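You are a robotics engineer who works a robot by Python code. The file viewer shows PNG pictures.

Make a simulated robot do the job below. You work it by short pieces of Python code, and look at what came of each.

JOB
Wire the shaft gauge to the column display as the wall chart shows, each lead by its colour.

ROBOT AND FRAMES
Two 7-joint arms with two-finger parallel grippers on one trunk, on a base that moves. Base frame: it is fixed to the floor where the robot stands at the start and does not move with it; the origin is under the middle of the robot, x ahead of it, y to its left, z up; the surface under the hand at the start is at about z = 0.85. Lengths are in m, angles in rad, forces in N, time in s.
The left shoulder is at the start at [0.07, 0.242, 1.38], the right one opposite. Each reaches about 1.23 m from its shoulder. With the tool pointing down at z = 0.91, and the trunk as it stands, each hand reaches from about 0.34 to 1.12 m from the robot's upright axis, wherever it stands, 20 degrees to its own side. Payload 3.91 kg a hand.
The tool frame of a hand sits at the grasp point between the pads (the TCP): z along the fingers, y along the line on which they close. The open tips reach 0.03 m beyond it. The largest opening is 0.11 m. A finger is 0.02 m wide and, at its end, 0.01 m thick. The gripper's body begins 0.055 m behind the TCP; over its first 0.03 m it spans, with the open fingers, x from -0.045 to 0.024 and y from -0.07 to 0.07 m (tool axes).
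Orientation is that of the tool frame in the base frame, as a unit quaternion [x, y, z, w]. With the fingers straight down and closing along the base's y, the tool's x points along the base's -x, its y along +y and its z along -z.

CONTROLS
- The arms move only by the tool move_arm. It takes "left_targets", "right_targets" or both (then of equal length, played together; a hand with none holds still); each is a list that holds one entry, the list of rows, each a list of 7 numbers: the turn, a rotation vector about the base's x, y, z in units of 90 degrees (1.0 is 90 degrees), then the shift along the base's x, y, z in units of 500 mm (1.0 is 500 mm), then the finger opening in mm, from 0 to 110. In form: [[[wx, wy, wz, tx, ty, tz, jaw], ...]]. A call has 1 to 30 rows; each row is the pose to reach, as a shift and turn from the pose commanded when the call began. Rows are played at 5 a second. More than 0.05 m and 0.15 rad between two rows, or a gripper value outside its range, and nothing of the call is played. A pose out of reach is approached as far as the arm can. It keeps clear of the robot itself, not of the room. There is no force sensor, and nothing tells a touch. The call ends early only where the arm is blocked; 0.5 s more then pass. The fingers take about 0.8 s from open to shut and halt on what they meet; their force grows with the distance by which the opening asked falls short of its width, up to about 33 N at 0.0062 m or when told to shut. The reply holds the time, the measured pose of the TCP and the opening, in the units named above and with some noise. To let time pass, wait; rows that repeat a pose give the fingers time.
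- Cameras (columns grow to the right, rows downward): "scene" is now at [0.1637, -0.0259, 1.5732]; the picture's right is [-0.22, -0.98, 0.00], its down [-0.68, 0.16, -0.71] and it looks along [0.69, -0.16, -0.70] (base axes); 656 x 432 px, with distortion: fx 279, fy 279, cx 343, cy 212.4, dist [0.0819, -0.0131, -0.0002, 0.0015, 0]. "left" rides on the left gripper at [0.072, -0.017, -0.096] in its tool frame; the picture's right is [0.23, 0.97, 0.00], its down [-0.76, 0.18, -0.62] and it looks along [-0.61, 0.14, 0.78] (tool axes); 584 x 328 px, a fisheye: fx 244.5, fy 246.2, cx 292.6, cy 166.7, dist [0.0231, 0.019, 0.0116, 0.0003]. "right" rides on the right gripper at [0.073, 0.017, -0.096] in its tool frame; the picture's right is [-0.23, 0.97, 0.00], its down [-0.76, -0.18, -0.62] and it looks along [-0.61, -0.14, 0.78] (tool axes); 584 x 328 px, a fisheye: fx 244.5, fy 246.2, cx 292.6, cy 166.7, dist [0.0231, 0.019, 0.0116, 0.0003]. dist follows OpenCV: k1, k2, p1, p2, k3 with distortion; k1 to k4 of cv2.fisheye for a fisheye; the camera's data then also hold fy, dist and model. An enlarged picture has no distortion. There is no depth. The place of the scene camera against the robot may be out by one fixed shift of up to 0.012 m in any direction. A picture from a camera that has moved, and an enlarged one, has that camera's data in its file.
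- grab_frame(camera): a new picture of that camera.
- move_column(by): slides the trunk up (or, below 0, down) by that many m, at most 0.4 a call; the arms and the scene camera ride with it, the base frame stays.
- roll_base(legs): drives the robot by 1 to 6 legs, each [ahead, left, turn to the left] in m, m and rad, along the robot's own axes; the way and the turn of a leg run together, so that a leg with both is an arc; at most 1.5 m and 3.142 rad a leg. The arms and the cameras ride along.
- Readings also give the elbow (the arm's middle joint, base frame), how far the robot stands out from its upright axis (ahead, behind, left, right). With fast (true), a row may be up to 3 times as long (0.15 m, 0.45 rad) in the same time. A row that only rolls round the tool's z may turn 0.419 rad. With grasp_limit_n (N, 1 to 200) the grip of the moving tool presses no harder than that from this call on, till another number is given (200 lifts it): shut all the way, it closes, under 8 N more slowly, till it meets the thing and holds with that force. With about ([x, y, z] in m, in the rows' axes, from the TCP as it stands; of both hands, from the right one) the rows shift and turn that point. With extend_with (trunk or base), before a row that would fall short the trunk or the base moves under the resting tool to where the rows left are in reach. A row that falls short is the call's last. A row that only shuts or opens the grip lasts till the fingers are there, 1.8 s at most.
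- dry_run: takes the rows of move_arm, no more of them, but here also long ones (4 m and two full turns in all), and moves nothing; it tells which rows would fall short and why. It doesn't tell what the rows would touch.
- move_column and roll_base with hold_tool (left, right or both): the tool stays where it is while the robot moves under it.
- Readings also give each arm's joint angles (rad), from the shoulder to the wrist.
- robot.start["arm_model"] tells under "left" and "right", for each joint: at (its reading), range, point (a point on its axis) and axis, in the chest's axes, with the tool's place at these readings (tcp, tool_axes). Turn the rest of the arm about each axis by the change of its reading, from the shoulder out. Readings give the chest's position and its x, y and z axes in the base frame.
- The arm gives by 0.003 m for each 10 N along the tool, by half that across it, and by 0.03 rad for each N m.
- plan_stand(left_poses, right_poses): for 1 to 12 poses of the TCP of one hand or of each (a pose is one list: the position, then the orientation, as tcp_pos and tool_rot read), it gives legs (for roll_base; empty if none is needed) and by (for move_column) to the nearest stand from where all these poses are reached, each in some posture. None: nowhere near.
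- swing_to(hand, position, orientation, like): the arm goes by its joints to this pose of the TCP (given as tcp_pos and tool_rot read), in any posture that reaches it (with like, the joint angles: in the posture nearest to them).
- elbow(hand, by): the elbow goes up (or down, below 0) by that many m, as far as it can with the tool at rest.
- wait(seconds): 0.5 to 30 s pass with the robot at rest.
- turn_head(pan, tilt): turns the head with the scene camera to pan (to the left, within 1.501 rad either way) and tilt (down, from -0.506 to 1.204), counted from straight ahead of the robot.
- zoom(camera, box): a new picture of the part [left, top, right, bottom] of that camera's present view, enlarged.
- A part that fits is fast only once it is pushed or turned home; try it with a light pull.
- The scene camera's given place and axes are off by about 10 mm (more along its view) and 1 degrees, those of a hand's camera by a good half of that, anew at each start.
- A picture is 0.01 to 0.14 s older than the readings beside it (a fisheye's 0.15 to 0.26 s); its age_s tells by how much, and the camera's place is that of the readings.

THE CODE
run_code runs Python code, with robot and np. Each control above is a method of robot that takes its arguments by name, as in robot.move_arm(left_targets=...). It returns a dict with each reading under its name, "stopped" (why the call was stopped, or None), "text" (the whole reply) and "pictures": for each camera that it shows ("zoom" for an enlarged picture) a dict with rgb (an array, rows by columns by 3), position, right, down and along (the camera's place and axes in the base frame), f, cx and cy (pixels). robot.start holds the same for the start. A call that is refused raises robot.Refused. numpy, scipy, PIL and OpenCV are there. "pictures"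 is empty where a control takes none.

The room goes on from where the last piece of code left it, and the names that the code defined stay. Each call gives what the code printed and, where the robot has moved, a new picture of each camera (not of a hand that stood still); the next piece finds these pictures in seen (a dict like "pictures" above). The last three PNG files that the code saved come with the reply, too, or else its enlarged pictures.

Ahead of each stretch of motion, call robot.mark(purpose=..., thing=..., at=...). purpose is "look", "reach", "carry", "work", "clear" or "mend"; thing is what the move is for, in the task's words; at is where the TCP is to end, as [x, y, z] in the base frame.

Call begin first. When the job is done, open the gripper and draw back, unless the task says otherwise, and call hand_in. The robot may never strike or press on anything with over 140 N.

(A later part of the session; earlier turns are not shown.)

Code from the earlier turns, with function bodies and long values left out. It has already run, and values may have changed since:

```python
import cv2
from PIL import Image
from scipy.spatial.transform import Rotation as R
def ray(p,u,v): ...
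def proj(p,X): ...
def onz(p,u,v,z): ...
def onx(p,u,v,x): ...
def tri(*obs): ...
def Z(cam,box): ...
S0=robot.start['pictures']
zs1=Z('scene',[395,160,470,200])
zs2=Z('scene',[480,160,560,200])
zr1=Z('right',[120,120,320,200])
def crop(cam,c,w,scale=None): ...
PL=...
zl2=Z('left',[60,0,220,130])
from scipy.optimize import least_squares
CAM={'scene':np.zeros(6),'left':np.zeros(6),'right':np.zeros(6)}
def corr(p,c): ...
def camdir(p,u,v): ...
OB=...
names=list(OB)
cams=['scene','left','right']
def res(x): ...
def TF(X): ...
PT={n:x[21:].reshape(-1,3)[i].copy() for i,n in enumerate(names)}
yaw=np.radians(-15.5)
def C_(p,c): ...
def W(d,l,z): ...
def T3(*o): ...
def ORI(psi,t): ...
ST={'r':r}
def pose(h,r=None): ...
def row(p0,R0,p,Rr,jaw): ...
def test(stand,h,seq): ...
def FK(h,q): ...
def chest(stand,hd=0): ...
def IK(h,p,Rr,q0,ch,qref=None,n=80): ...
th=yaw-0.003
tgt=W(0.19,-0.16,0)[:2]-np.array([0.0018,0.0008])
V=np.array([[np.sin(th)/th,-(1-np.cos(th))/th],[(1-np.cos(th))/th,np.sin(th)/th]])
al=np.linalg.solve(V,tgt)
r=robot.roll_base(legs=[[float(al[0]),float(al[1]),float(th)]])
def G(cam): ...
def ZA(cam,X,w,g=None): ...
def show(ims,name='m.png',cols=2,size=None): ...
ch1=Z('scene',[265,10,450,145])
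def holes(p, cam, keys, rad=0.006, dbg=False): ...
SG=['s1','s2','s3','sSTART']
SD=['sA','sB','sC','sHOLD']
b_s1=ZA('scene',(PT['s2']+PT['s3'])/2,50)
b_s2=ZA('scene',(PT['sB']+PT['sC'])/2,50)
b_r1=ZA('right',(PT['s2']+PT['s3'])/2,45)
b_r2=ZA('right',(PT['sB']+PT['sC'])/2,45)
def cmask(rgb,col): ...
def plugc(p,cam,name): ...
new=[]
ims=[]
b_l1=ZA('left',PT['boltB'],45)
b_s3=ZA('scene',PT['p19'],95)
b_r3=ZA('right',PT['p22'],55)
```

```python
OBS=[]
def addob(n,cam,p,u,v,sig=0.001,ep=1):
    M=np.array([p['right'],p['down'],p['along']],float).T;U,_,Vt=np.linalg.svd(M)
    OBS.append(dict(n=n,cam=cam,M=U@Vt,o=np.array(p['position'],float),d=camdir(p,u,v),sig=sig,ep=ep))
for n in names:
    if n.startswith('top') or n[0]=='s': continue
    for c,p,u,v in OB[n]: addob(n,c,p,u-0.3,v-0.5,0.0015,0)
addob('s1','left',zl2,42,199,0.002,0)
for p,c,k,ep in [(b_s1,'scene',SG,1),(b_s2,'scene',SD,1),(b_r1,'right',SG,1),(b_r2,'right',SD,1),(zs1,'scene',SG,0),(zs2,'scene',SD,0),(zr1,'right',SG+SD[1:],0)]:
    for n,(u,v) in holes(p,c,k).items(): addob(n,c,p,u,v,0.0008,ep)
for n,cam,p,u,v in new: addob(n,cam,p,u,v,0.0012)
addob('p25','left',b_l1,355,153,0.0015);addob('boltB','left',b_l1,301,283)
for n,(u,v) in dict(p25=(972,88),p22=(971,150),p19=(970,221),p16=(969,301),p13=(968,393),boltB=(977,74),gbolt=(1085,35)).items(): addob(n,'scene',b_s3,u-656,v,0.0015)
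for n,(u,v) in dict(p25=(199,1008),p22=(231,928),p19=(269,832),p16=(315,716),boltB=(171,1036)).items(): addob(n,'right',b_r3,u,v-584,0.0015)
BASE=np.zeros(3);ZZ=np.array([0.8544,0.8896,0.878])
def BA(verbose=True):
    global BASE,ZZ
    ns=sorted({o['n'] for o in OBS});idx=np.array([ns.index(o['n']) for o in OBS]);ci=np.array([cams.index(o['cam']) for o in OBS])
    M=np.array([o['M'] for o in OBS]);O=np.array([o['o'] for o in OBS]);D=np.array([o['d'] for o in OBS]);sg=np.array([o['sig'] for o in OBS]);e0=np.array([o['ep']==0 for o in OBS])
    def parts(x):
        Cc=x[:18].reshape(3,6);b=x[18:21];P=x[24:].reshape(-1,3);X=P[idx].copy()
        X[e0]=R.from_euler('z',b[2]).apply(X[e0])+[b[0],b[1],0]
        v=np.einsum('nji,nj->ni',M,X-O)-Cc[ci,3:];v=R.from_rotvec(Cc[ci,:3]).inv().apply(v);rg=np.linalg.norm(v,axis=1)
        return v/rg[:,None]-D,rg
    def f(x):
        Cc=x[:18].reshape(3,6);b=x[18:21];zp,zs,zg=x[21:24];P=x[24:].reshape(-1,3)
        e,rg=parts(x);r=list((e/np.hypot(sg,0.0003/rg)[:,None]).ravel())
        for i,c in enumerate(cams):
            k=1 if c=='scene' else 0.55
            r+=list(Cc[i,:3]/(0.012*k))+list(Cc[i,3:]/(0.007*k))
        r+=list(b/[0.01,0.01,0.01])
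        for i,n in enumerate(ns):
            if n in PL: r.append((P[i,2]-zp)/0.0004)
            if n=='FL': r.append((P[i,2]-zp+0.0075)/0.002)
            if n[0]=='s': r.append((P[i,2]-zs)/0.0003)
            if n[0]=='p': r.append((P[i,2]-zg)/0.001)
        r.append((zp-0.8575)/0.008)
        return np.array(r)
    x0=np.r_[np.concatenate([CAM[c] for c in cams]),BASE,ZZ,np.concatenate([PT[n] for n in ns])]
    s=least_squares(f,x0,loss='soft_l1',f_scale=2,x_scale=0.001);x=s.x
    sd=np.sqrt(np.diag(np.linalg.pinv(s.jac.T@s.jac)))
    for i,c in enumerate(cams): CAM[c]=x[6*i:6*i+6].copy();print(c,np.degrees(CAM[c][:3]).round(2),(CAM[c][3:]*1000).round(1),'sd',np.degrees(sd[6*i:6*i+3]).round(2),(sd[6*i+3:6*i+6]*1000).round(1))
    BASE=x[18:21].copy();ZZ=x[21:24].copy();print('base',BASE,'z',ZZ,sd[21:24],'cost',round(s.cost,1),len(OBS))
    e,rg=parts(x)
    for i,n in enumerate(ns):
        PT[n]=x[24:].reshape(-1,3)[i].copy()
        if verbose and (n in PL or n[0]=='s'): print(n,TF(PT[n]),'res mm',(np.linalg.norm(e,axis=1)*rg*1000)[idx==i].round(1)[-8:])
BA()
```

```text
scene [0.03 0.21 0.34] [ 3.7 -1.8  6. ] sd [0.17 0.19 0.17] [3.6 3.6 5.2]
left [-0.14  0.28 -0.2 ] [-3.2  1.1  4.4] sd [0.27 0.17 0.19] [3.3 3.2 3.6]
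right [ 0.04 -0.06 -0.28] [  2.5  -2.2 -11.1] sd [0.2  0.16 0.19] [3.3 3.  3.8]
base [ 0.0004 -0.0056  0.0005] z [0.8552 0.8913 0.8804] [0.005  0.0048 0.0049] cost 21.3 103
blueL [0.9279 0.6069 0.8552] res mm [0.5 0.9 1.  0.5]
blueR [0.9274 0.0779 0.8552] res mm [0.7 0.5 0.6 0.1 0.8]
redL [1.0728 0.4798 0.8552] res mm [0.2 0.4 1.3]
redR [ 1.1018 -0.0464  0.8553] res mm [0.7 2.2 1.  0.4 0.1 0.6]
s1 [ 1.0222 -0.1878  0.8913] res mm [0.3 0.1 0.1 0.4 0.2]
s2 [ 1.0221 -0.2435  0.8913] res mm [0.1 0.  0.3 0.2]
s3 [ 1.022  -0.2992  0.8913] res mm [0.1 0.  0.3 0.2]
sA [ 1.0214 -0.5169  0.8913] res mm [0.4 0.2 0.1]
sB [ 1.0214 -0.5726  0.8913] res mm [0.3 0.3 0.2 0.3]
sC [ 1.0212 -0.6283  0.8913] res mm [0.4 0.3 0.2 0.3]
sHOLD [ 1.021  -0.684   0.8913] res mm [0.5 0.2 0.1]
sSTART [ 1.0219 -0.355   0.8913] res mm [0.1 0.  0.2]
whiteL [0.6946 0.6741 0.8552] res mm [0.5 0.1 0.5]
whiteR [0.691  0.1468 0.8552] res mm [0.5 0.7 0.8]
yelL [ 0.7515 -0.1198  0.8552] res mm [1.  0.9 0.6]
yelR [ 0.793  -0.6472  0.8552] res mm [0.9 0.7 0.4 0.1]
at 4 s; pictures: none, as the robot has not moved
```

```python
TL=np.radians(8);TR=np.radians(25)
TILT={'left':TL,'right':TR};FOFF={'left':0.006,'right':0.0115};HOFF=0.0258
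def fvec(a): return np.array([np.cos(yaw+a),np.sin(yaw+a),0])
UP=np.array([0,0,1.])
def grasp_pose(h,X,a,up=0):
    return X-fvec(a)*FOFF[h]+UP*(HOFF+up),ORI(yaw+a,TILT[h])
def CH(r=None):
    r=r or ST['r'];return np.array(r['chest position']),R.from_matrix(np.array(r['chest axes']).T)
pR,RR=grasp_pose('right',PT['yelR'],-np.pi/2,0.12)
q1,e,el,mg=IK('right',pR,RR,np.array([1.2,1.26,-1.59,2.1,-2.13,1.65,-0.68]),CH(),np.array([1.3,0.6,-1.5,1.7,-1.84,1.3,-1.6]))
print(q1,e,el,mg)
q0=np.array(ST['r']['right_joint angles']);c,Rc=CH()
for s in np.linspace(0,1,9):
    P,M,pts,ax=FK('right',q0+(q1-q0)*s);print(round(s,2),TF(Rc.apply(P)+c).round(2),TF(Rc.apply(M[:,2])).round(2),TF(Rc.apply(pts[3])+c).round(2))
```

```text
[ 1.2624  1.244  -1.6436  2.0838 -2.1167  1.6485 -0.6614] 7.543436536935499e-16 [ 0.4613 -0.903   1.3137] 0.35860186400371097
0.0 [ 0.8  -0.56  1.36] [ 0.01  0.   -1.  ] [ 0.4  -0.82  1.7 ]
0.12 [ 0.77 -0.67  1.34] [ 0.02 -0.04 -1.  ] [ 0.33 -0.86  1.66]
0.25 [ 0.74 -0.75  1.29] [ 0.01 -0.06 -1.  ] [ 0.28 -0.9   1.6 ]
0.38 [ 0.71 -0.79  1.23] [-0.03 -0.07 -1.  ] [ 0.25 -0.92  1.53]
0.5 [ 0.7  -0.79  1.16] [-0.06 -0.08 -0.99] [ 0.26 -0.94  1.46]
0.62 [ 0.71 -0.77  1.09] [-0.1  -0.11 -0.99] [ 0.28 -0.94  1.39]
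0.75 [ 0.73 -0.73  1.04] [-0.1  -0.18 -0.98] [ 0.33 -0.94  1.34]
0.88 [ 0.76 -0.68  1.01] [-0.08 -0.28 -0.96] [ 0.39 -0.93  1.32]
1.0 [ 0.79 -0.64  1.  ] [-0.   -0.42 -0.91] [ 0.46 -0.9   1.31]
at 4 s; pictures: none, as the robot has not moved
```

```python
from scipy.interpolate import PchipInterpolator, CubicSpline
JAW={'left':110.,'right':110.}
def plan(paths,step=0.04,astep=0.12,nmin=2,ease=True):
    # paths: hand -> list of (pos,Rot,jaw); common parameter: waypoint k of each hand together
    K=max(len(v) for v in paths.values());Y={};seg=np.zeros(K)
    for h,w in paths.items():
        p0,R0=pose(h);w=list(w)+[w[-1]]*(K-len(w))
        y=np.array([np.r_[np.zeros(6),JAW[h]]]+[np.r_[(Rr*R0.inv()).as_rotvec(),p-p0,j] for p,Rr,j in w]);Y[h]=y
        d=np.diff(y,axis=0);seg=np.maximum(seg,np.maximum(np.linalg.norm(d[:,:3],axis=1)/astep,np.linalg.norm(d[:,3:6],axis=1)/step))
    s=np.r_[0,np.cumsum(np.maximum(seg,0.05))]
    F={h:PchipInterpolator(s,Y[h]) for h in Y}
    ss=np.linspace(0,s[-1],600);dl=np.zeros(599)
    for h in F:
        d=np.diff(F[h](ss),axis=0);dl=np.maximum(dl,np.maximum(np.linalg.norm(d[:,:3],axis=1)/astep,np.linalg.norm(d[:,3:6],axis=1)/step))
    L=np.r_[0,np.cumsum(dl+1e-9)];n=max(nmin,int(np.ceil(L[-1]))+(2 if ease and L[-1]>1.5 else 0))
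    v=np.ones(n)
    if ease and n>=4: v[0]=v[-1]=0.35;v[1]=v[-2]=0.75
    u=np.cumsum(v)/v.sum()*L[-1];sk=np.interp(u,L,ss);out={}
    for h in F:
        y=F[h](sk);y[:,:3]/=np.pi/2;y[:,3:6]/=0.5;y[:,6]=np.clip(y[:,6],0,110);out[h+'_targets']=[y.tolist()]
    return out
def brief(r):
    for h in ['left','right']:
        p,Rr=pose(h,r);z=Rr.apply([0,0,1]);y=TF(Rr.apply([0,1,0]))
        print(h,TF(p),'yaw %.1f tilt %.1f roll %.1f'%(np.degrees(np.arctan2(-y[0],y[1])),np.degrees(np.arccos(-z[2])),np.degrees(np.arcsin(y[2]))),'w',r[h+'_gripper_width'],'q',np.round(r[h+'_joint angles'],2),'el',TF(r[h+'_elbow']).round(2))
    print('t',r['clock'],'stopped',r['stopped'])
    if r['stopped']: print(r['text'])
def play(rows,**kw):
    r=robot.move_arm(**rows,**kw);ST['r']=r
    for h in ['left','right']:
        if h+'_targets' in rows: JAW[h]=rows[h+'_targets'][0][-1][6]
    brief(r);return r
def go(step=0.04,astep=0.12,nmin=2,dry=False,kw={},**paths):
    rows=plan(paths,step,astep,nmin);n=len(list(rows.values())[0][0])
    if dry: print(n,'rows',robot.dry_run(**rows)['text'][:400]);return
    return play(rows,**kw)
def mark(purpose,thing,at): robot.mark(purpose=purpose,thing=thing,at=[float(a) for a in at])
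mark('reach','yellow lead',pR)
r=robot.swing_to(hand='right',position=pR.tolist(),orientation=RR.as_quat().tolist(),like=q1.tolist());ST['r']=r;brief(r)
pL,RL=grasp_pose('left',PT['yelL'],np.pi/2,0.09)
pR2,_=grasp_pose('right',PT['yelR'],-np.pi/2,0.05)
go(left=[(pL,RL,36)],right=[(pR2,RR,36)],dry=True)
```

```text
left [ 1.0811 -0.0923  1.2579] yaw 0.2 tilt 0.2 roll 0.2 w 0.1102 q [ 1.69  0.48 -1.61  1.44  1.67 -1.6   0.97] el [0.75 0.3  1.44]
right [ 0.7916 -0.6367  1.0013] yaw -90.1 tilt 24.8 roll -0.2 w 0.1097 q [ 1.22  1.26 -1.59  2.11 -2.12  1.67 -0.66] el [ 0.45 -0.91  1.31]
t 11.3 stopped None
16 rows every row is in reach
at 11 s; pictures: scene, right
```

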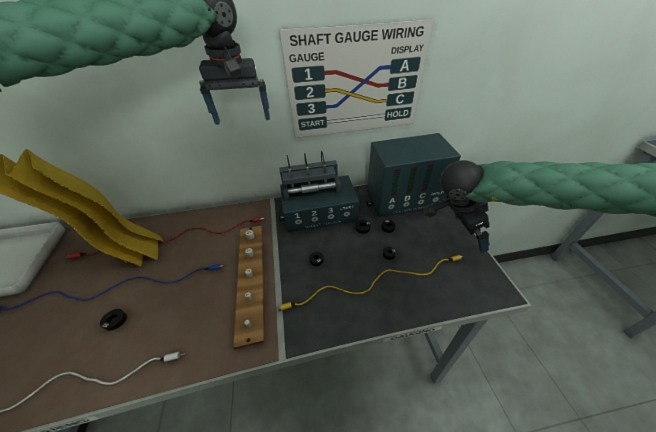

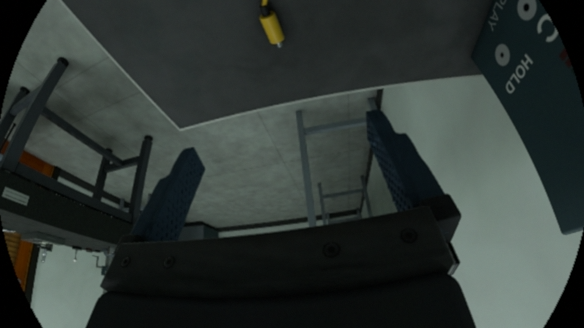

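```python
def toolpt(h,x):
    p,Rr=pose(h);return p+Rr.apply(x)
g=G('right')
c_r1=ZA('right',PT['yelR'],35,g);u,v,hull=plugc(c_r1,'right','yelR');print(u,v,proj(C_(c_r1,'right'),PT['yelR']))
c_r2=ZA('right',PT['sHOLD'],50,g);hh=holes(c_r2,'right',['sHOLD','sC'],dbg=True)
FP={}
def fingers(h,w=28):
    g=G(h);wd=ST['r'][h+'_gripper_width'];out=[]
    for s in (-1,1):
        p=ZA(h,toolpt(h,[0,s*(wd/2+0.002),0.02]),w,g);p['tool']=pose(h);p['wd']=wd;p['side']=s;out.append(p)
    return out
def brighten(im,g=0.6): return (255*(im/255.)**g).astype(np.uint8)
FP['r110']=fingers('right');FP['l110']=fingers('left')
ims=[]
for k,h in [('r110','right'),('l110','left')]:
    for p in FP[k]:
        im=brighten(p['rgb']).copy()
        for x_ in (-0.01,0.01):
            for y_ in (0,0.01):
                uv=proj(C_(p,h),toolpt(h,[x_,p['side']*(p['wd']/2+y_),0.03]));cv2.circle(im,tuple(int(a) for a in uv),3,(255,0,0),-1)
        ims.append(im)
show(ims);show([brighten(c_r1['rgb']),brighten(c_r2['rgb'])],'m2.png')
```

```text
254.48091027166598 252.73114165052849 [305.8453 311.4648]
sHOLD [275. 482.] [ 11.7 283.2 474.1]
sC [375. 364.] [ 27.8 394.3 344.1]
at 11 s; pictures: m.png, m2.png
```

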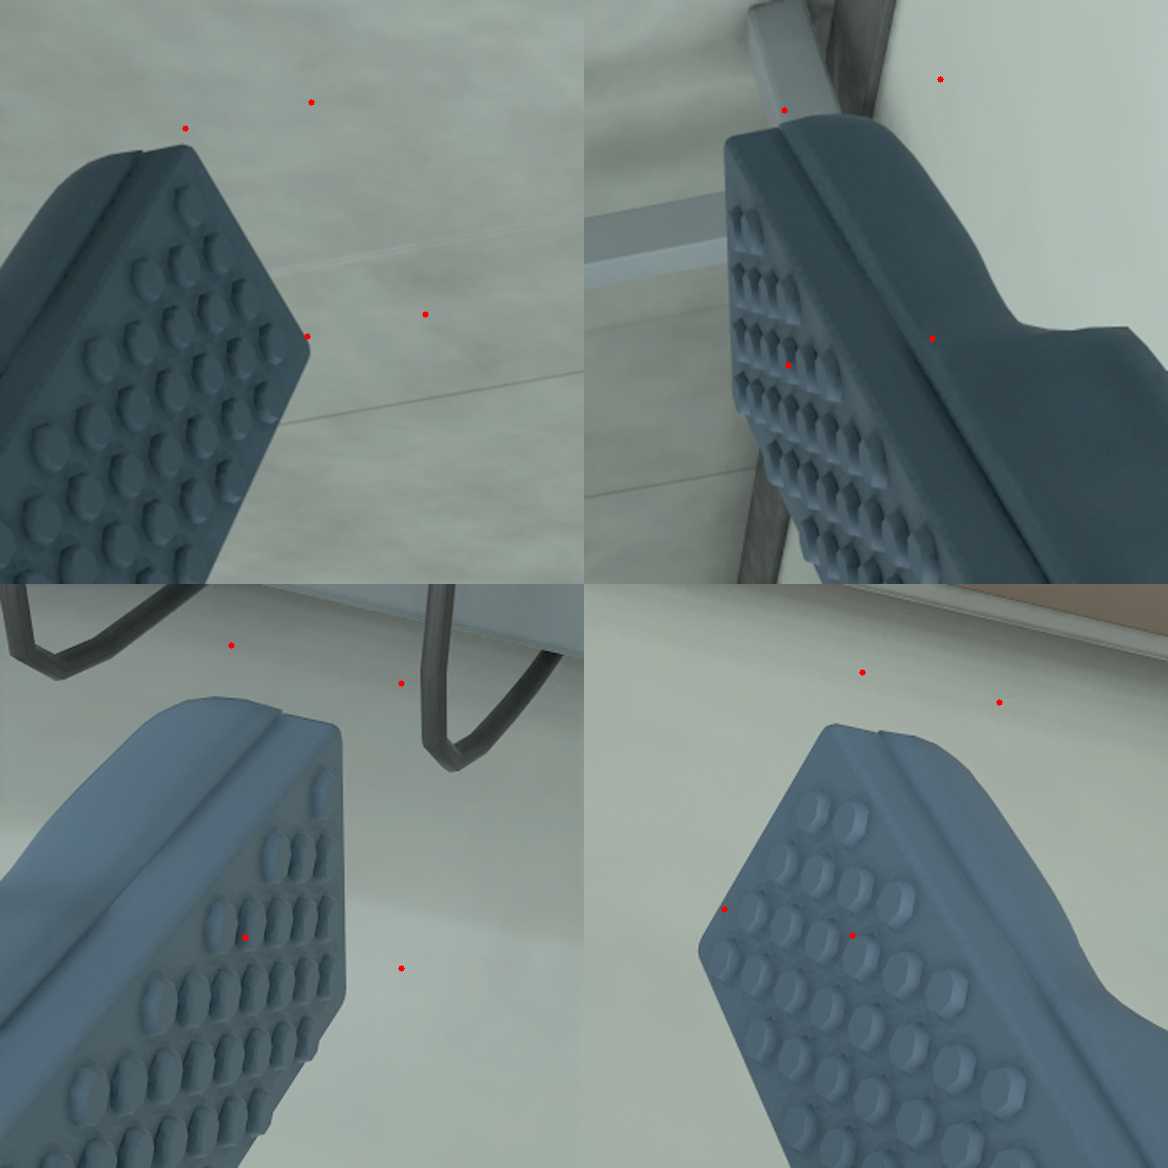

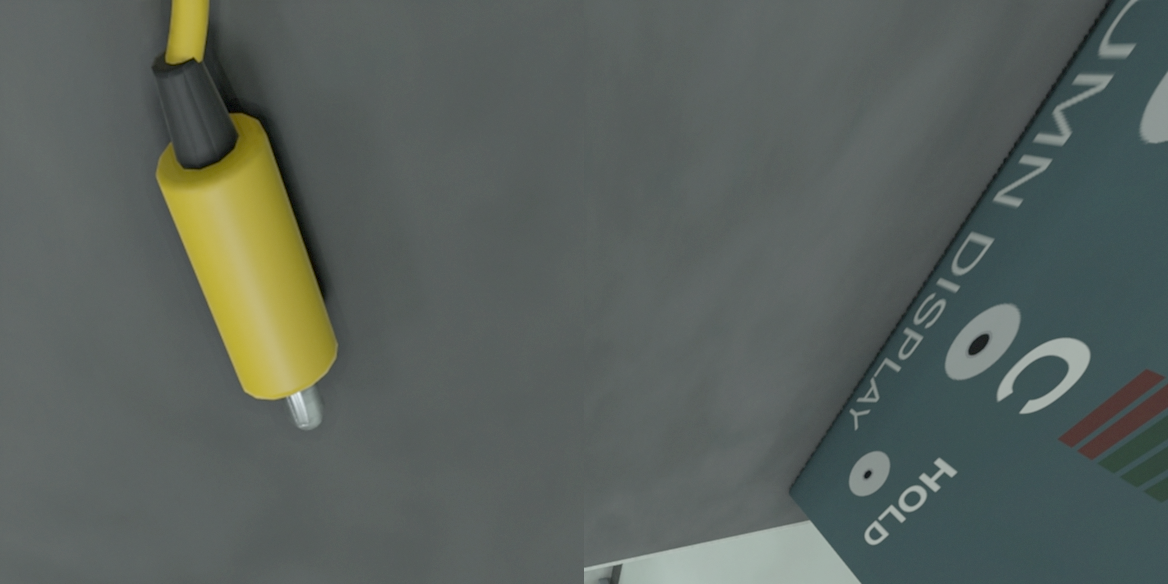

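```python
print(ST['r']['right_tool_rot'],ST['r']['right_tcp_pos'],c_r1['position'],c_r1['right'])
def meta(p):
    M=np.array([p['right'],p['down'],p['along']],float).T;U,_,Vt=np.linalg.svd(M);return np.array(p['position'],float),U@Vt
MS={'left':[],'right':[]}
def mount_sample(h,r,p):
    o,M=meta(p);t,Rr=pose(h,r);MS[h].append((Rr.inv().apply(o-t),Rr.inv().as_matrix()@M))
for h in MS: mount_sample(h,robot.start,S0[h])
mount_sample('right',ST['r'],seen['right']) if 'right' in seen else None
mount_sample('right',ST['r'],c_r1);mount_sample('left',ST['r'],FP['l110'][0])
for h in MS:
    for o,M in MS[h]: print(h,o,M.T.ravel())
for i in range(3): print(G('right')['position'],G('right')['along'])
```

```text
[0.778, 0.591, -0.172, 0.128] [0.5927, -0.8251, 1.0013] [ 0.6382 -0.7277  1.0581] [ 0.8836 -0.4594  0.0899]
left [ 0.0721 -0.0191 -0.0957] [ 0.2268  0.9739  0.0033 -0.7622  0.1796 -0.6219 -0.6063  0.1386  0.7831]
left [ 0.0706 -0.0176 -0.0946] [ 0.2269  0.9739  0.0011 -0.7631  0.1785 -0.6211 -0.6051  0.1401  0.7837]
right [ 0.0714  0.0173 -0.0957] [-0.2263  0.974  -0.0005 -0.7622 -0.1774 -0.6225 -0.6065 -0.1405  0.7826]
right [ 0.0725  0.0174 -0.0961] [-0.2252  0.9743  0.0004 -0.7615 -0.1758 -0.6238 -0.6077 -0.1408  0.7816]
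right [ 0.0725  0.0174 -0.0961] [-0.2252  0.9743  0.0004 -0.7615 -0.1758 -0.6238 -0.6077 -0.1408  0.7816]
[ 0.6382 -0.7277  1.0581] [-0.374  -0.8083 -0.4547]
[ 0.6382 -0.7277  1.0581] [-0.374  -0.8083 -0.4547]
[ 0.6382 -0.7277  1.0581] [-0.374  -0.8083 -0.4547]
at 11 s; pictures: none, as the robot has not moved
```

```python
def nominal():
    Sy=np.diag([1,-1,1.]);Sx=np.diag([-1,1,1.])
    os_=[o for o,M in MS['right']]+[Sy@o for o,M in MS['left']];Ms=[M for o,M in MS['right']]+[Sy@M@Sx for o,M in MS['left']]
    o=np.mean(os_,0);U,_,Vt=np.linalg.svd(np.mean(Ms,0));M=U@Vt
    return {'right':(o,M),'left':(Sy@o,Sy@M@Sx)}
MS['right'].pop()
NOM=nominal();print(NOM)
FOB=[]
def addf(h,p,xs,u,v): FOB.append(dict(h=h,xs=xs,y=p['side']*p['wd']/2,side=p['side'],d=camdir(p,u,v)))
addf('right',FP['r110'][0],1,187,145);addf('right',FP['r110'][0],-1,311,352)
addf('right',FP['r110'][1],1,142,138)
addf('left',FP['l110'][0],1,341,142);addf('left',FP['l110'][0],-1,346,414)
addf('left',FP['l110'][1],1,246,140);addf('left',FP['l110'][1],-1,114,366)
addob('yelR','right',c_r1,u,v,0.002)
for n,(uu,vv) in hh.items(): addob(n,'right',c_r2,uu,vv,0.002)
FG=np.array([0.0095,-0.0095,0.0,0.0297])
def BA(verbose=True):
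    global BASE,ZZ,FG
    NOM=nominal()
    ns=sorted({o['n'] for o in OBS});idx=np.array([ns.index(o['n']) for o in OBS]);ci=np.array([cams.index(o['cam']) for o in OBS])
    M=np.array([o['M'] for o in OBS]);O=np.array([o['o'] for o in OBS]);D=np.array([o['d'] for o in OBS]);sg=np.array([o['sig'] for o in OBS]);e0=np.array([o['ep']==0 for o in OBS])
    def parts(x):
        Cc=x[:18].reshape(3,6);b=x[18:21];P=x[28:].reshape(-1,3);X=P[idx].copy()
        X[e0]=R.from_euler('z',b[2]).apply(X[e0])+[b[0],b[1],0]
        v=np.einsum('nji,nj->ni',M,X-O)-Cc[ci,3:];v=R.from_rotvec(Cc[ci,:3]).inv().apply(v);rg=np.linalg.norm(v,axis=1)
        return v/rg[:,None]-D,rg
    def fres(x):
        Cc=x[:18].reshape(3,6);fg=x[24:28];out=[]
        for o in FOB:
            X=np.array([fg[0] if o['xs']>0 else fg[1],o['y']+o['side']*fg[2],fg[3]]);oo,MM=NOM[o['h']];c=Cc[cams.index(o['h'])]
            v=R.from_rotvec(c[:3]).inv().apply(MM.T@(X-oo)-c[3:]);out.append(v/np.linalg.norm(v)-o['d'])
        return np.array(out)
    def f(x):
        Cc=x[:18].reshape(3,6);b=x[18:21];zp,zs,zg=x[21:24];P=x[28:].reshape(-1,3);fg=x[24:28]
        e,rg=parts(x);r=list((e/np.hypot(sg,0.0005/rg)[:,None]).ravel())
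        r+=list(fres(x).ravel()/0.002)
        r+=[(fg[0]+fg[1])/0.0007,(fg[0]-fg[1]-0.019)/0.002,fg[2]/0.001,(fg[3]-0.0297)/0.0008]
        for i,c in enumerate(cams):
            k=1 if c=='scene' else 0.6
            r+=list(Cc[i,:3]/(0.012*k))+list(Cc[i,3:]/(0.008*k))
        r+=list(b/[0.01,0.01,0.01])
        for i,n in enumerate(ns):
            if n in PL: r.append((P[i,2]-zp)/0.0004)
            if n=='FL': r.append((P[i,2]-zp+0.0075)/0.002)
            if n[0]=='s': r.append((P[i,2]-zs)/0.0003)
            if n[0]=='p': r.append((P[i,2]-zg)/0.001)
        r.append((zp-0.8575)/0.008)
        return np.array(r)
    x0=np.r_[np.concatenate([CAM[c] for c in cams]),BASE,ZZ,FG,np.concatenate([PT[n] for n in ns])]
    s=least_squares(f,x0,loss='soft_l1',f_scale=2,x_scale=0.001);x=s.x
    sd=np.sqrt(np.diag(np.linalg.pinv(s.jac.T@s.jac)))
    for i,c in enumerate(cams): CAM[c]=x[6*i:6*i+6].copy();print(c,np.degrees(CAM[c][:3]).round(2),(CAM[c][3:]*1000).round(1),'sd',np.degrees(sd[6*i:6*i+3]).round(2),(sd[6*i+3:6*i+6]*1000).round(1))
    BASE=x[18:21].copy();ZZ=x[21:24].copy();FG=x[24:28].copy();print('base',BASE,'z',ZZ,sd[21:24],'fg',FG,'cost',round(s.cost,1),len(OBS))
    print('finger res',(np.linalg.norm(fres(x),axis=1)*150).round(1))
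    e,rg=parts(x)
    for i,n in enumerate(ns):
        PT[n]=x[28:].reshape(-1,3)[i].copy()
        if verbose and (n in PL or n[0]=='s'): print(n,TF(PT[n]),'res mm',(np.linalg.norm(e,axis=1)*rg*1000)[idx==i].round(1)[-8:])
BA()
```

```text
{'right': (array([ 0.0717,  0.0178, -0.0955]), array([[-0.2263, -0.7623, -0.6064],
       [ 0.9741, -0.1778, -0.14  ],
       [-0.0011, -0.6224,  0.7827]])), 'left': (array([ 0.0717, -0.0178, -0.0955]), array([[ 0.2263, -0.7623, -0.6064],
       [ 0.9741,  0.1778,  0.14  ],
       [ 0.0011, -0.6224,  0.7827]]))}
scene [0.08 0.08 0.24] [ 2.  -0.3 12.7] sd [0.16 0.1  0.08] [1.8 2.8 1.3]
left [-0.09  0.39 -0.34] [-0.6 -1.3  6.1] sd [0.23 0.12 0.07] [0.4 0.8 1. ]
right [-0.03  0.09 -0.37] [ 7.6 -5.1 -7.2] sd [0.09 0.07 0.08] [0.3 0.6 0.9]
base [-0.0002 -0.0013  0.0003] z [0.8568 0.8925 0.8817] [0.0015 0.0013 0.0016] fg [ 0.0096 -0.0096  0.0007  0.0297] cost 22.5 106
finger res [0.1 0.1 0.2 0.1 0.2 0.1 0.1]
blueL [0.9248 0.6021 0.8569] res mm [0.3 0.9 1.1 0.5]
blueR [0.9259 0.078  0.8568] res mm [0.7 0.5 0.6 0.1 0.9]
redL [1.0687 0.4765 0.8568] res mm [0.4 0.4 1.1]
redR [ 1.0991 -0.0446  0.8569] res mm [0.7 2.2 1.  0.4 0.2 0.6]
s1 [ 1.0205 -0.185   0.8925] res mm [0.3 0.1 0.1 0.4 0.2]
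s2 [ 1.0206 -0.2402  0.8925] res mm [0.1 0.  0.3 0.2]
s3 [ 1.0206 -0.2953  0.8925] res mm [0.  0.  0.3 0.2]
sA [ 1.0206 -0.5109  0.8925] res mm [0.4 0.2 0.1]
sB [ 1.0207 -0.5659  0.8925] res mm [0.3 0.4 0.2 0.4]
sC [ 1.0207 -0.6212  0.8925] res mm [0.4 0.3 0.2 0.5 0.3]
sHOLD [ 1.0206 -0.6765  0.8926] res mm [0.6 0.2 0.1 0.5]
sSTART [ 1.0206 -0.3506  0.8925] res mm [0.1 0.  0.2]
whiteL [0.6935 0.6679 0.8568] res mm [0.4 0.1 0.4]
whiteR [0.6915 0.1453 0.8568] res mm [0.5 0.6 0.8]
yelL [ 0.7522 -0.1185  0.8568] res mm [0.9 0.9 0.5]
yelR [ 0.7945 -0.6397  0.8568] res mm [0.6 1.  0.8 0.8 0.9]
at 11 s; pictures: none, as the robot has not moved
```

```python
pL,RL=grasp_pose('left',PT['yelL'],np.pi/2,0.045)
pR2,RR=grasp_pose('right',PT['yelR'],-np.pi/2,0.035)
mark('reach','yellow lead',pL)
r=go(left=[(pL,RL,36)],right=[(pR2,RR,36)])
```

```text
left [ 0.7522 -0.1239  0.9286] yaw 89.9 tilt 7.9 roll 0.2 w 0.0363 q [ 0.96  0.57 -1.44  2.07  1.   -1.76  3.02] el [0.65 0.34 1.11]
right [ 0.7948 -0.6263  0.9169] yaw -89.7 tilt 25.1 roll -0.0 w 0.0361 q [ 1.15  1.19 -1.66  2.03 -2.21  1.57 -0.61] el [ 0.47 -0.89  1.28]
t 16.1 stopped None
at 16 s; pictures: scene, right, left
```

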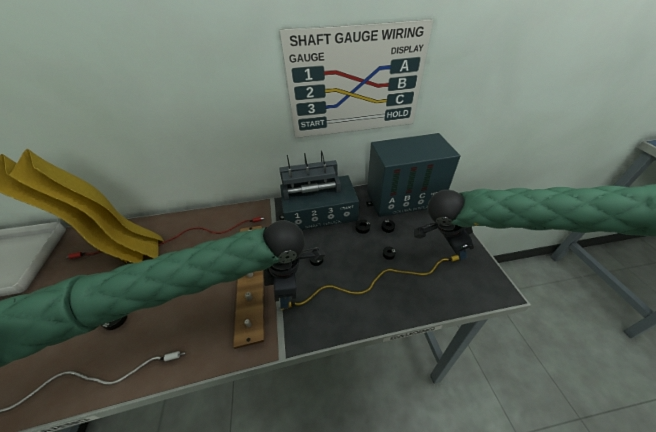

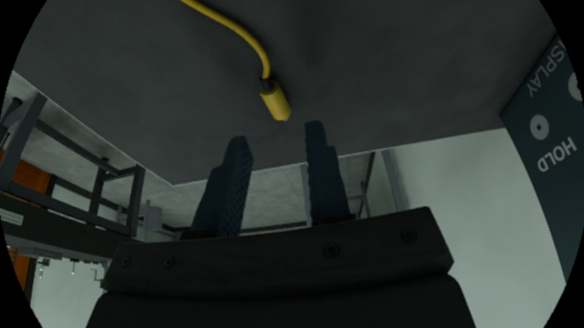

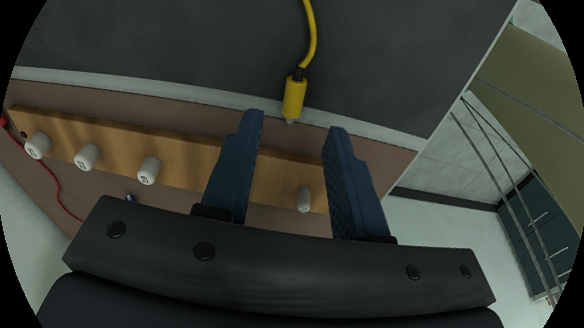

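```python
PLEN,PRAD=0.029,0.007
ANG=np.linspace(0,2*np.pi,48,endpoint=False);DIRS=np.c_[np.cos(ANG),np.sin(ANG)]
def pproj(q,X):
    X=np.atleast_2d(X)-q['position'];z=X@q['along'];return np.c_[q['cx']+q['f']*(X@q['right'])/z,q['cy']+q['f']*(X@q['down'])/z]
def cyl(c,ax,L,rad,s0=None,s1=None):
    a=np.cross(ax,[0,0.01,1.]);a/=np.linalg.norm(a);b=np.cross(ax,a);t=np.linspace(0,2*np.pi,48,endpoint=False)
    ring=rad*(np.outer(np.cos(t),a)+np.outer(np.sin(t),b))
    s0=-L/2 if s0 is None else s0;s1=L/2 if s1 is None else s1
    return np.vstack([c+ax*s0+ring,c+ax*s1+ring])
def bodymask(p,cam,col,X):
    q=C_(p,cam);u,v=proj(q,X);m=cmask(p['rgb'],col).astype(np.uint8)
    k=max(3,int(p['f']*0.0065/np.linalg.norm(X-q['position'])))
    m=cv2.morphologyEx(m,cv2.MORPH_CLOSE,np.ones((3,3),np.uint8))
    mo=cv2.morphologyEx(m,cv2.MORPH_OPEN,cv2.getStructuringElement(cv2.MORPH_ELLIPSE,(k|1,k|1)))
    n,lab,st,ce=cv2.connectedComponentsWithStats(mo);i=1+np.argmin(np.hypot(ce[1:,0]-u,ce[1:,1]-v))
    kk=(k//2)|1;mm=cv2.dilate((lab==i).astype(np.uint8),cv2.getStructuringElement(cv2.MORPH_ELLIPSE,(kk,kk)))&m
    n,lab,st,ce=cv2.connectedComponentsWithStats(mm);i=1+np.argmax(st[1:,4])
    return cv2.convexHull(np.argwhere(lab==i)[:,::-1].astype(np.int32))[:,0].astype(float)
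def drawcyl(p,cam,c,ax,pin=0.009,pr=0.0025,hull=None):
    q=C_(p,cam);im=brighten(p['rgb'],0.7).copy()
    if hull is not None: cv2.polylines(im,[hull.astype(np.int32)],True,(255,0,255),1)
    for X in (cyl(c,ax,PLEN,PRAD),cyl(c,ax,0,pr,PLEN/2,PLEN/2+pin)):
        cv2.polylines(im,[cv2.convexHull(np.round(pproj(q,X)).astype(np.int32))],True,(0,255,0),1)
    return im
def fit_table(views,name,a0,free=False):
    X0=PT[name];H=[bodymask(p,c,name[:-1],X0) for c,p in views]
    def f(x):
        r=[]
        for (c,p),h in zip(views,H):
            q=C_(p,c);s=(pproj(q,cyl(x[:3],fvec(x[3]),x[4],x[5]))@DIRS.T).max(0)-(h@DIRS.T).max(0)
            r+=list(s*np.linalg.norm(X0-q['position'])/p['f']/0.0003)
        k=0.003 if free else 0.00002
        return np.r_[r,(x[2]-ZZ[0])/(0.002 if free else 0.0001),(x[4]-PLEN)/k,(x[5]-PRAD)/k]
    s=least_squares(f,np.r_[X0,a0,PLEN,PRAD],loss='soft_l1',x_scale=[.001,.001,.001,.05,.001,.001]);x=s.x
    print(name,TF(x[:3]),'heading %.1f L %.4f r %.4f cost %.1f'%(np.degrees(x[3]),x[4],x[5],s.cost))
    return x,[drawcyl(p,c,x[:3],fvec(x[3]),hull=h) for (c,p),h in zip(views,H)]
for h in MS: mount_sample(h,ST['r'],seen[h])
d_r=ZA('right',PT['yelR'],35);d_l=ZA('left',PT['yelL'],38)
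ysL=[n_[2] for n_ in new if n_[0]=='yelL'][0]
xr,i1=fit_table([('right',c_r1),('right',d_r)],'yelR',-np.pi/2,True)
xl,i2=fit_table([('left',d_l),('scene',ysL)],'yelL',np.pi/2,True)
show(i1+i2)
FP['r36']=fingers('right');FP['l36']=fingers('left')
show([brighten(p['rgb']) for p in FP['r36']+FP['l36']],'m2.png')
```

```text
yelR [ 0.7964 -0.6405  0.8574] heading -87.8 L 0.0272 r 0.0041 cost 310.8
yelL [ 0.7524 -0.1192  0.8548] heading 94.9 L 0.0273 r 0.0066 cost 114.4
at 16 s; pictures: m.png, m2.png
```

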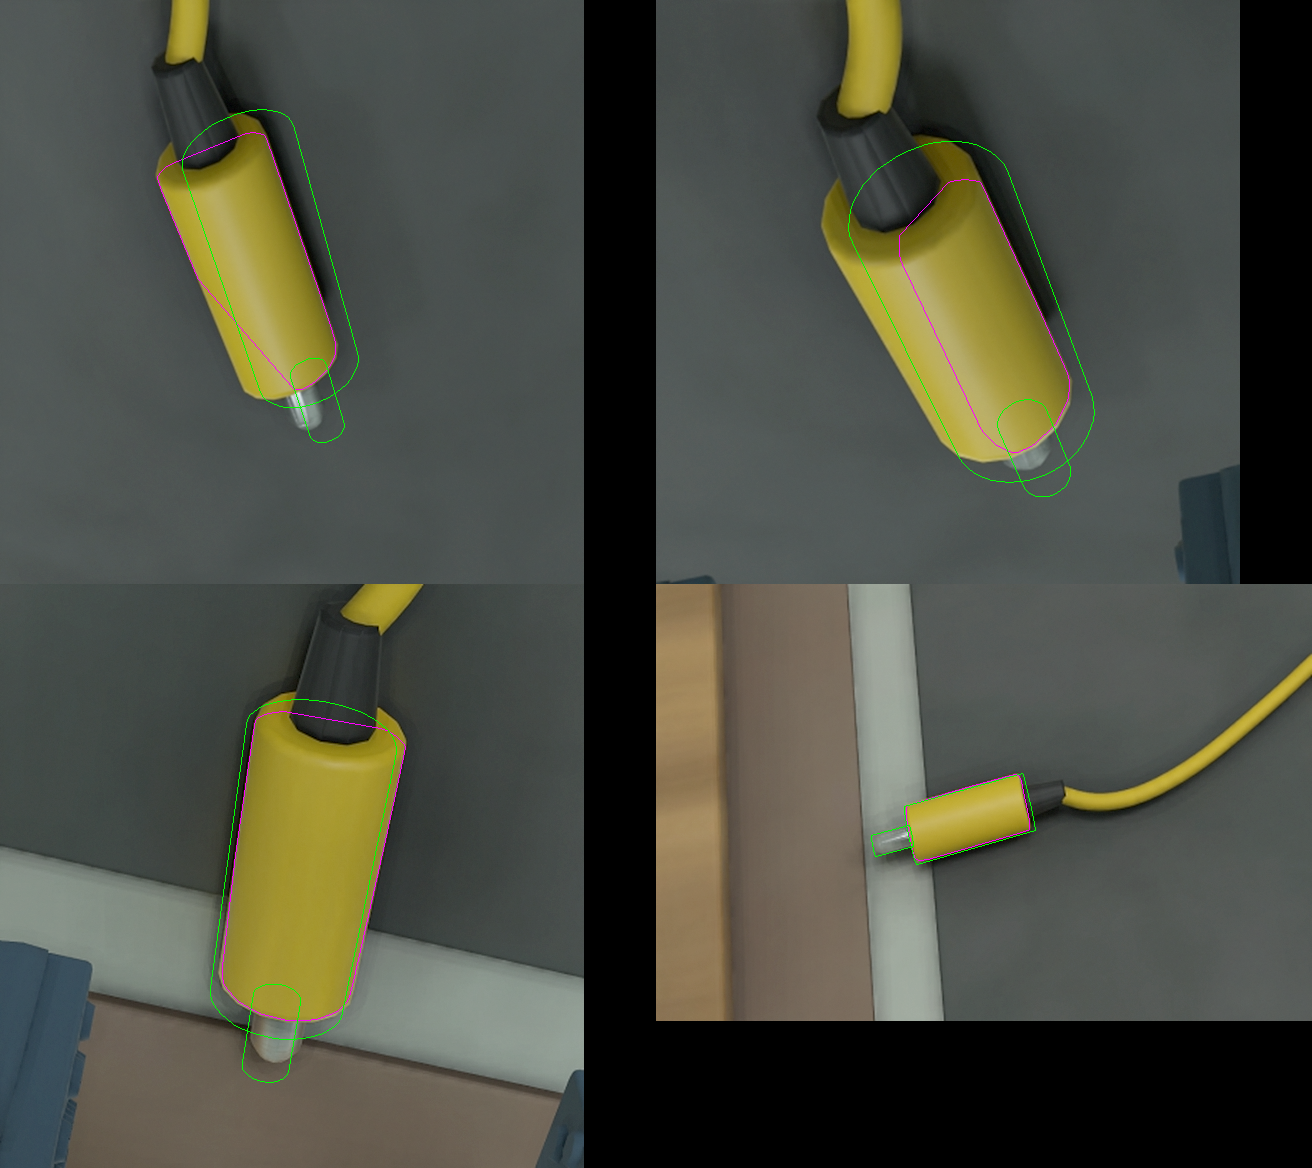

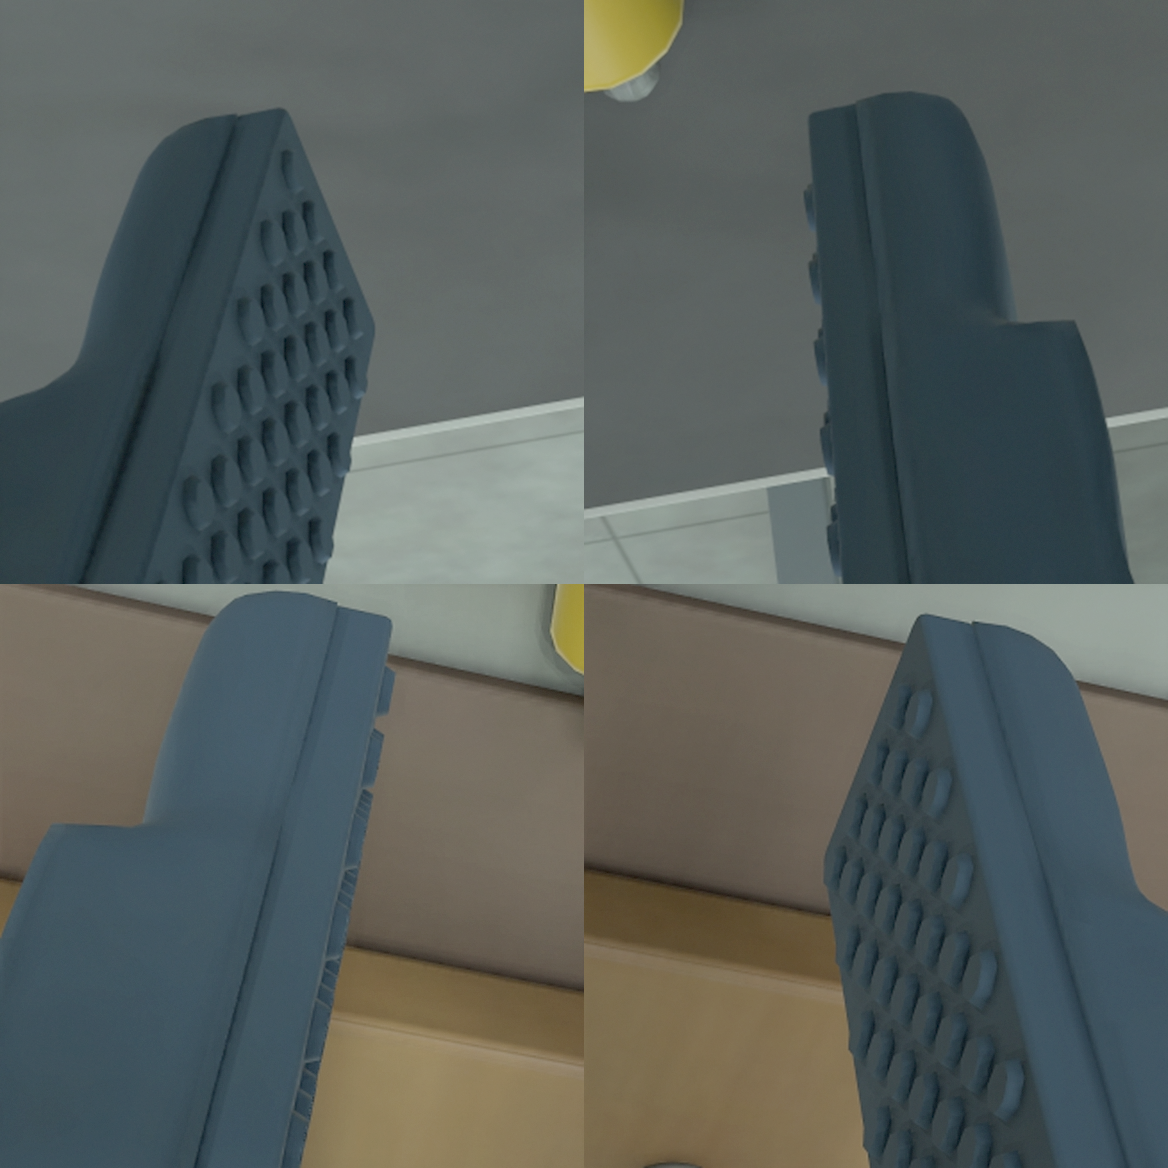

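```python
def cmask(rgb,col):
    im=cv2.GaussianBlur(rgb,(0,0),0.8);hsv=cv2.cvtColor(im,cv2.COLOR_RGB2HSV).astype(int);H,S,V=hsv[...,0],hsv[...,1],hsv[...,2]
    if col=='yel': return (H>20)&(H<38)&(S>95)&(V>45)
    if col=='red': return ((H<6)|(H>168))&(S>110)&(V>30)
    if col=='blue': return (H>107)&(H<128)&(S>125)&(V>30)
    if col=='white': return (S<50)&(V>75)
def bodymask(p,cam,col,X):
    q=C_(p,cam);u,v=proj(q,X);m=cmask(p['rgb'],col).astype(np.uint8)
    k=max(3,int(p['f']*0.0012/np.linalg.norm(X-q['position'])))
    if col=='white': k=max(3,int(p['f']*0.005/np.linalg.norm(X-q['position'])))
    m=cv2.morphologyEx(m,cv2.MORPH_CLOSE,np.ones((3,3),np.uint8))
    mo=cv2.morphologyEx(m,cv2.MORPH_OPEN,cv2.getStructuringElement(cv2.MORPH_ELLIPSE,(k|1,k|1)))
    n,lab,st,ce=cv2.connectedComponentsWithStats(mo);dd=np.hypot(ce[1:,0]-u,ce[1:,1]-v)+1e4*(st[1:,4]<(p['f']*0.007/np.linalg.norm(X-q['position']))**2);i=1+np.argmin(dd)
    return cv2.convexHull(np.argwhere(lab==i)[:,::-1].astype(np.int32))[:,0].astype(float)
def dirw(q,c,ax):
    a=pproj(q,[c,c+ax*0.01]);a=a[1]-a[0];a/=np.linalg.norm(a);return np.where(DIRS@a<-0.9,0.15,1.0)
def fit_table(views,name,a0,free=False):
    X0=PT[name];H=[bodymask(p,c,name[:-1],X0) for c,p in views];Q=[C_(p,c) for c,p in views];Wt=[dirw(q,X0,fvec(a0)) for q in Q]
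    def f(x):
        r=[]
        for q,h,w in zip(Q,H,Wt):
            s=(pproj(q,cyl(x[:3],fvec(x[3]),x[4],x[5]))@DIRS.T).max(0)-(h@DIRS.T).max(0)
            r+=list(w*s*np.linalg.norm(X0-q['position'])/q['f']/0.0003)
        k=0.003 if free else 0.00002
        return np.r_[r,(x[2]-ZZ[0])/(0.002 if free else 0.00003),(x[4]-PLEN)/k,(x[5]-PRAD)/k]
    s=least_squares(f,np.r_[X0,a0,PLEN,PRAD],loss='soft_l1',x_scale=[.001,.001,.001,.05,.001,.001]);x=s.x
    print(name,TF(x[:3]),'heading %.1f L %.4f r %.4f cost %.1f'%(np.degrees(x[3]),x[4],x[5],s.cost))
    return x,[drawcyl(p,c,x[:3],fvec(x[3]),hull=h) for (c,p),h in zip(views,H)]
addf('right',FP['r36'][0],1,283,107);addf('right',FP['r36'][0],-1,375,326);addf('right',FP['r36'][1],1,810-584,113)
addf('left',FP['l36'][0],1,391,618-584);addf('left',FP['l36'][1],1,921-584,614-584);addf('left',FP['l36'][1],-1,824-584,862-584)
xr,i1=fit_table([('right',c_r1),('right',d_r)],'yelR',-np.pi/2,True)
xl,i2=fit_table([('left',d_l),('scene',ysL)],'yelL',np.pi/2,True)
# centres as calibration sightings
OBS[:]=[o for o in OBS if not(o['n']=='yelR' and o['cam']=='right' and o['sig']==0.002)]
for cam,p,n,x_ in [('right',c_r1,'yelR',xr),('right',d_r,'yelR',xr),('left',d_l,'yelL',xl)]:
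    xx,_=fit_table([(cam,p)],n,x_[3],True);addob(n,cam,p,*pproj(C_(p,cam),xx[:3])[0],0.002)
e_r=ZA('right',PT['sHOLD'],50)
for n,(uu,vv) in holes(e_r,'right',['sHOLD'],dbg=True).items(): addob(n,'right',e_r,uu,vv,0.002)
BA()
e_l=ZA('left',PT['p22'],70)
show(i1+i2);show([e_l],'m2.png',1)
print([proj(C_(e_l,'left'),PT[n]).round() for n in ['p25','p22','p19','boltB']])
```

```text
yelR [ 0.7934 -0.6417  0.854 ] heading -85.4 L 0.0279 r 0.0071 cost 41.9
yelL [ 0.7524 -0.1195  0.8546] heading 95.0 L 0.0288 r 0.0065 cost 123.1
yelR [ 0.7934 -0.64    0.8568] heading -85.2 L 0.0276 r 0.0070 cost 1.3
yelR [ 0.7945 -0.6391  0.8566] heading -85.4 L 0.0268 r 0.0069 cost 1.3
yelL [ 0.7521 -0.1219  0.8567] heading 94.5 L 0.0275 r 0.0068 cost 0.9
sHOLD [401. 505.] [  1.7 399.2 506.1]
scene [0.09 0.07 0.23] [ 2.9 -0.3 13. ] sd [0.16 0.09 0.07] [1.6 2.7 1.2]
left [-0.02  0.36 -0.35] [-0.9 -0.7  6.2] sd [0.17 0.1  0.06] [0.3 0.7 0.7]
right [ 0.01  0.   -0.41] [ 8.3 -4.5 -7.3] sd [0.07 0.06 0.06] [0.2 0.6 0.7]
base [ 0.0002 -0.001   0.0001] z [0.8566 0.8931 0.8819] [0.0012 0.001  0.0013] fg [ 0.0096 -0.0097  0.0008  0.0297] cost 26.0 109
finger res [0.2 0.1 0.1 0.1 0.2 0.1 0.1 0.1 0.2 0.1 0.1 0.  0.1]
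blueL [0.9248 0.6013 0.8566] res mm [0.4 0.8 0.9 0.5]
blueR [0.926  0.0773 0.8566] res mm [0.5 0.7 0.5 0.4 0.9]
redL [1.0687 0.4758 0.8566] res mm [0.6 0.3 1. ]
redR [ 1.0992 -0.0453  0.8567] res mm [0.6 2.2 1.4 0.4 0.3 0.5]
s1 [ 1.0203 -0.1858  0.8931] res mm [0.5 0.2 0.1 0.4 0.3]
s2 [ 1.0203 -0.2409  0.8931] res mm [0.1 0.1 0.3 0.3]
s3 [ 1.0203 -0.2959  0.8931] res mm [0.1 0.1 0.3 0.3]
sA [ 1.0203 -0.5114  0.8931] res mm [0.3 0.1 0.1]
sB [ 1.0205 -0.5664  0.8931] res mm [0.2 0.3 0.2 0.2]
sC [ 1.0206 -0.6216  0.8931] res mm [0.3 0.3 0.2 0.2 0.3]
sHOLD [ 1.0204 -0.6769  0.8931] res mm [0.6 0.2 0.2 0.4 0.3]
sSTART [ 1.0203 -0.3512  0.8931] res mm [0.1 0.1 0.2]
whiteL [0.6935 0.667  0.8566] res mm [0.4 0.3 0.8]
whiteR [0.6916 0.1446 0.8566] res mm [0.3 0.8 0.8]
yelL [ 0.7523 -0.1202  0.8565] res mm [0.3 2.  0.7 0.9]
yelR [ 0.7944 -0.6407  0.8566] res mm [0.2 1.4 0.7 0.5 0.8 0.5]
[array([148., 262.]), array([368., 296.]), array([565., 328.]), array([ 97., 211.])]
at 16 s; pictures: m.png, m2.png
```

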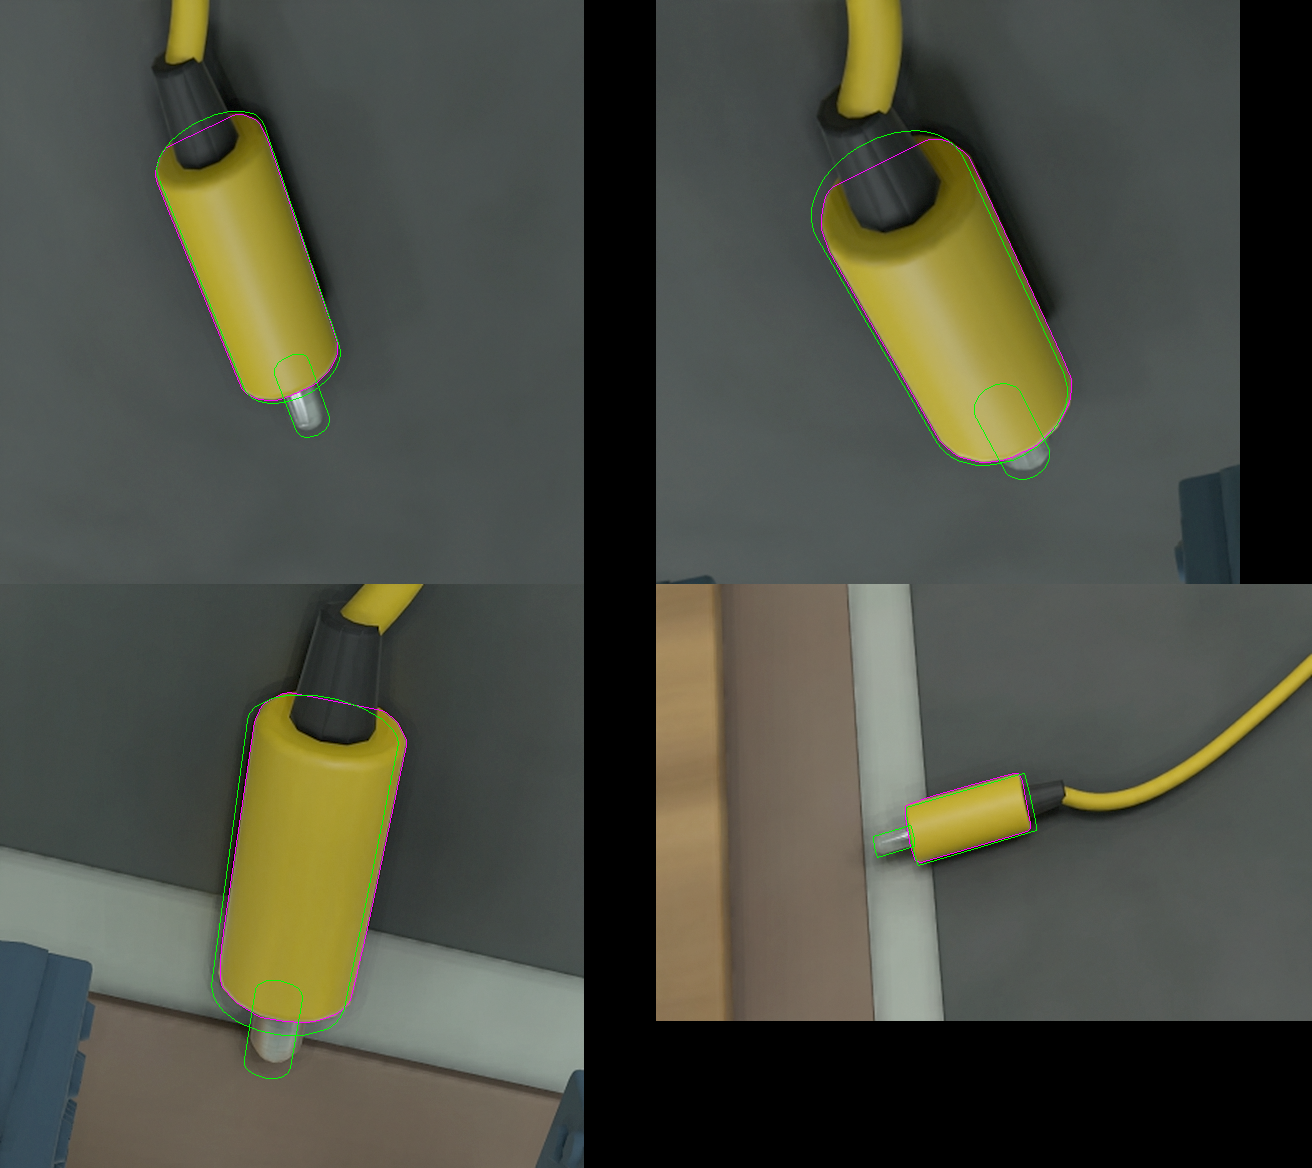

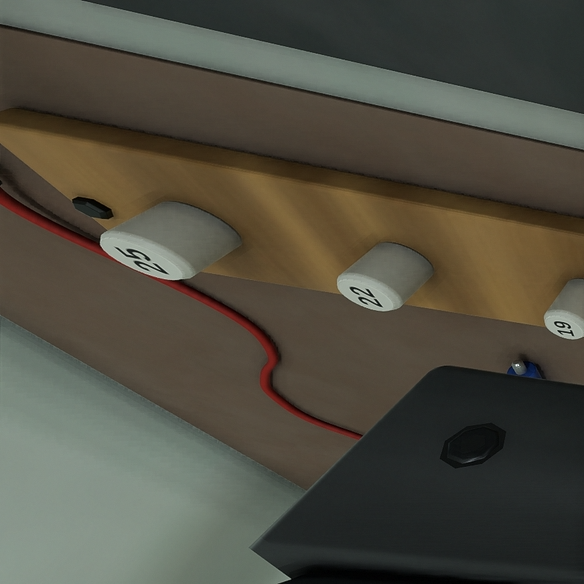

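```python
PLEN=0.0277
FOFF={'left':0.0065,'right':0.012}
xr,_=fit_table([('right',d_r)],'yelR',np.radians(-85));xl,_=fit_table([('left',d_l)],'yelL',np.radians(94.5))
pL,RL=grasp_pose('left',xl[:3],np.radians(93));pR,RR=grasp_pose('right',xr[:3],xr[3])
go(left=[(pL,RL,30)],right=[(pR,RR,30)],step=0.015,dry=True)
mark('reach','yellow lead',pL)
r=go(left=[(pL,RL,30)],right=[(pR,RR,30)],step=0.015)
print(TF(pL),TF(pR))
g_l=ZA('left',xl[:3],45);g_r=ZA('right',xr[:3],45)
show([drawcyl(g_l,'left',xl[:3],fvec(xl[3])),drawcyl(g_r,'right',xr[:3],fvec(xr[3])),brighten(ZA('scene',xl[:3],30)['rgb']),brighten(ZA('scene',xr[:3],30)['rgb'])])
```

```text
yelR [ 0.7946 -0.6399  0.8566] heading -85.6 L 0.0277 r 0.0069 cost 9.5
yelL [ 0.7524 -0.1212  0.8566] heading 94.5 L 0.0277 r 0.0070 cost 6.3
6 rows every row is in reach
left [ 0.7525 -0.1278  0.8834] yaw 93.0 tilt 7.9 roll -0.2 w 0.0312 q [ 0.88  0.55 -1.42  2.02  0.92 -1.75  3.02] el [0.63 0.34 1.08]
right [ 0.7956 -0.6301  0.8825] yaw -86.0 tilt 24.9 roll 0.0 w 0.0312 q [ 1.11  1.18 -1.68  2.   -2.27  1.51 -0.65] el [ 0.48 -0.89  1.27]
t 17.7 stopped None
[ 0.7527 -0.1277  0.8824] [ 0.7937 -0.628   0.8824]
at 18 s; pictures: scene, right, left, m.png
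```

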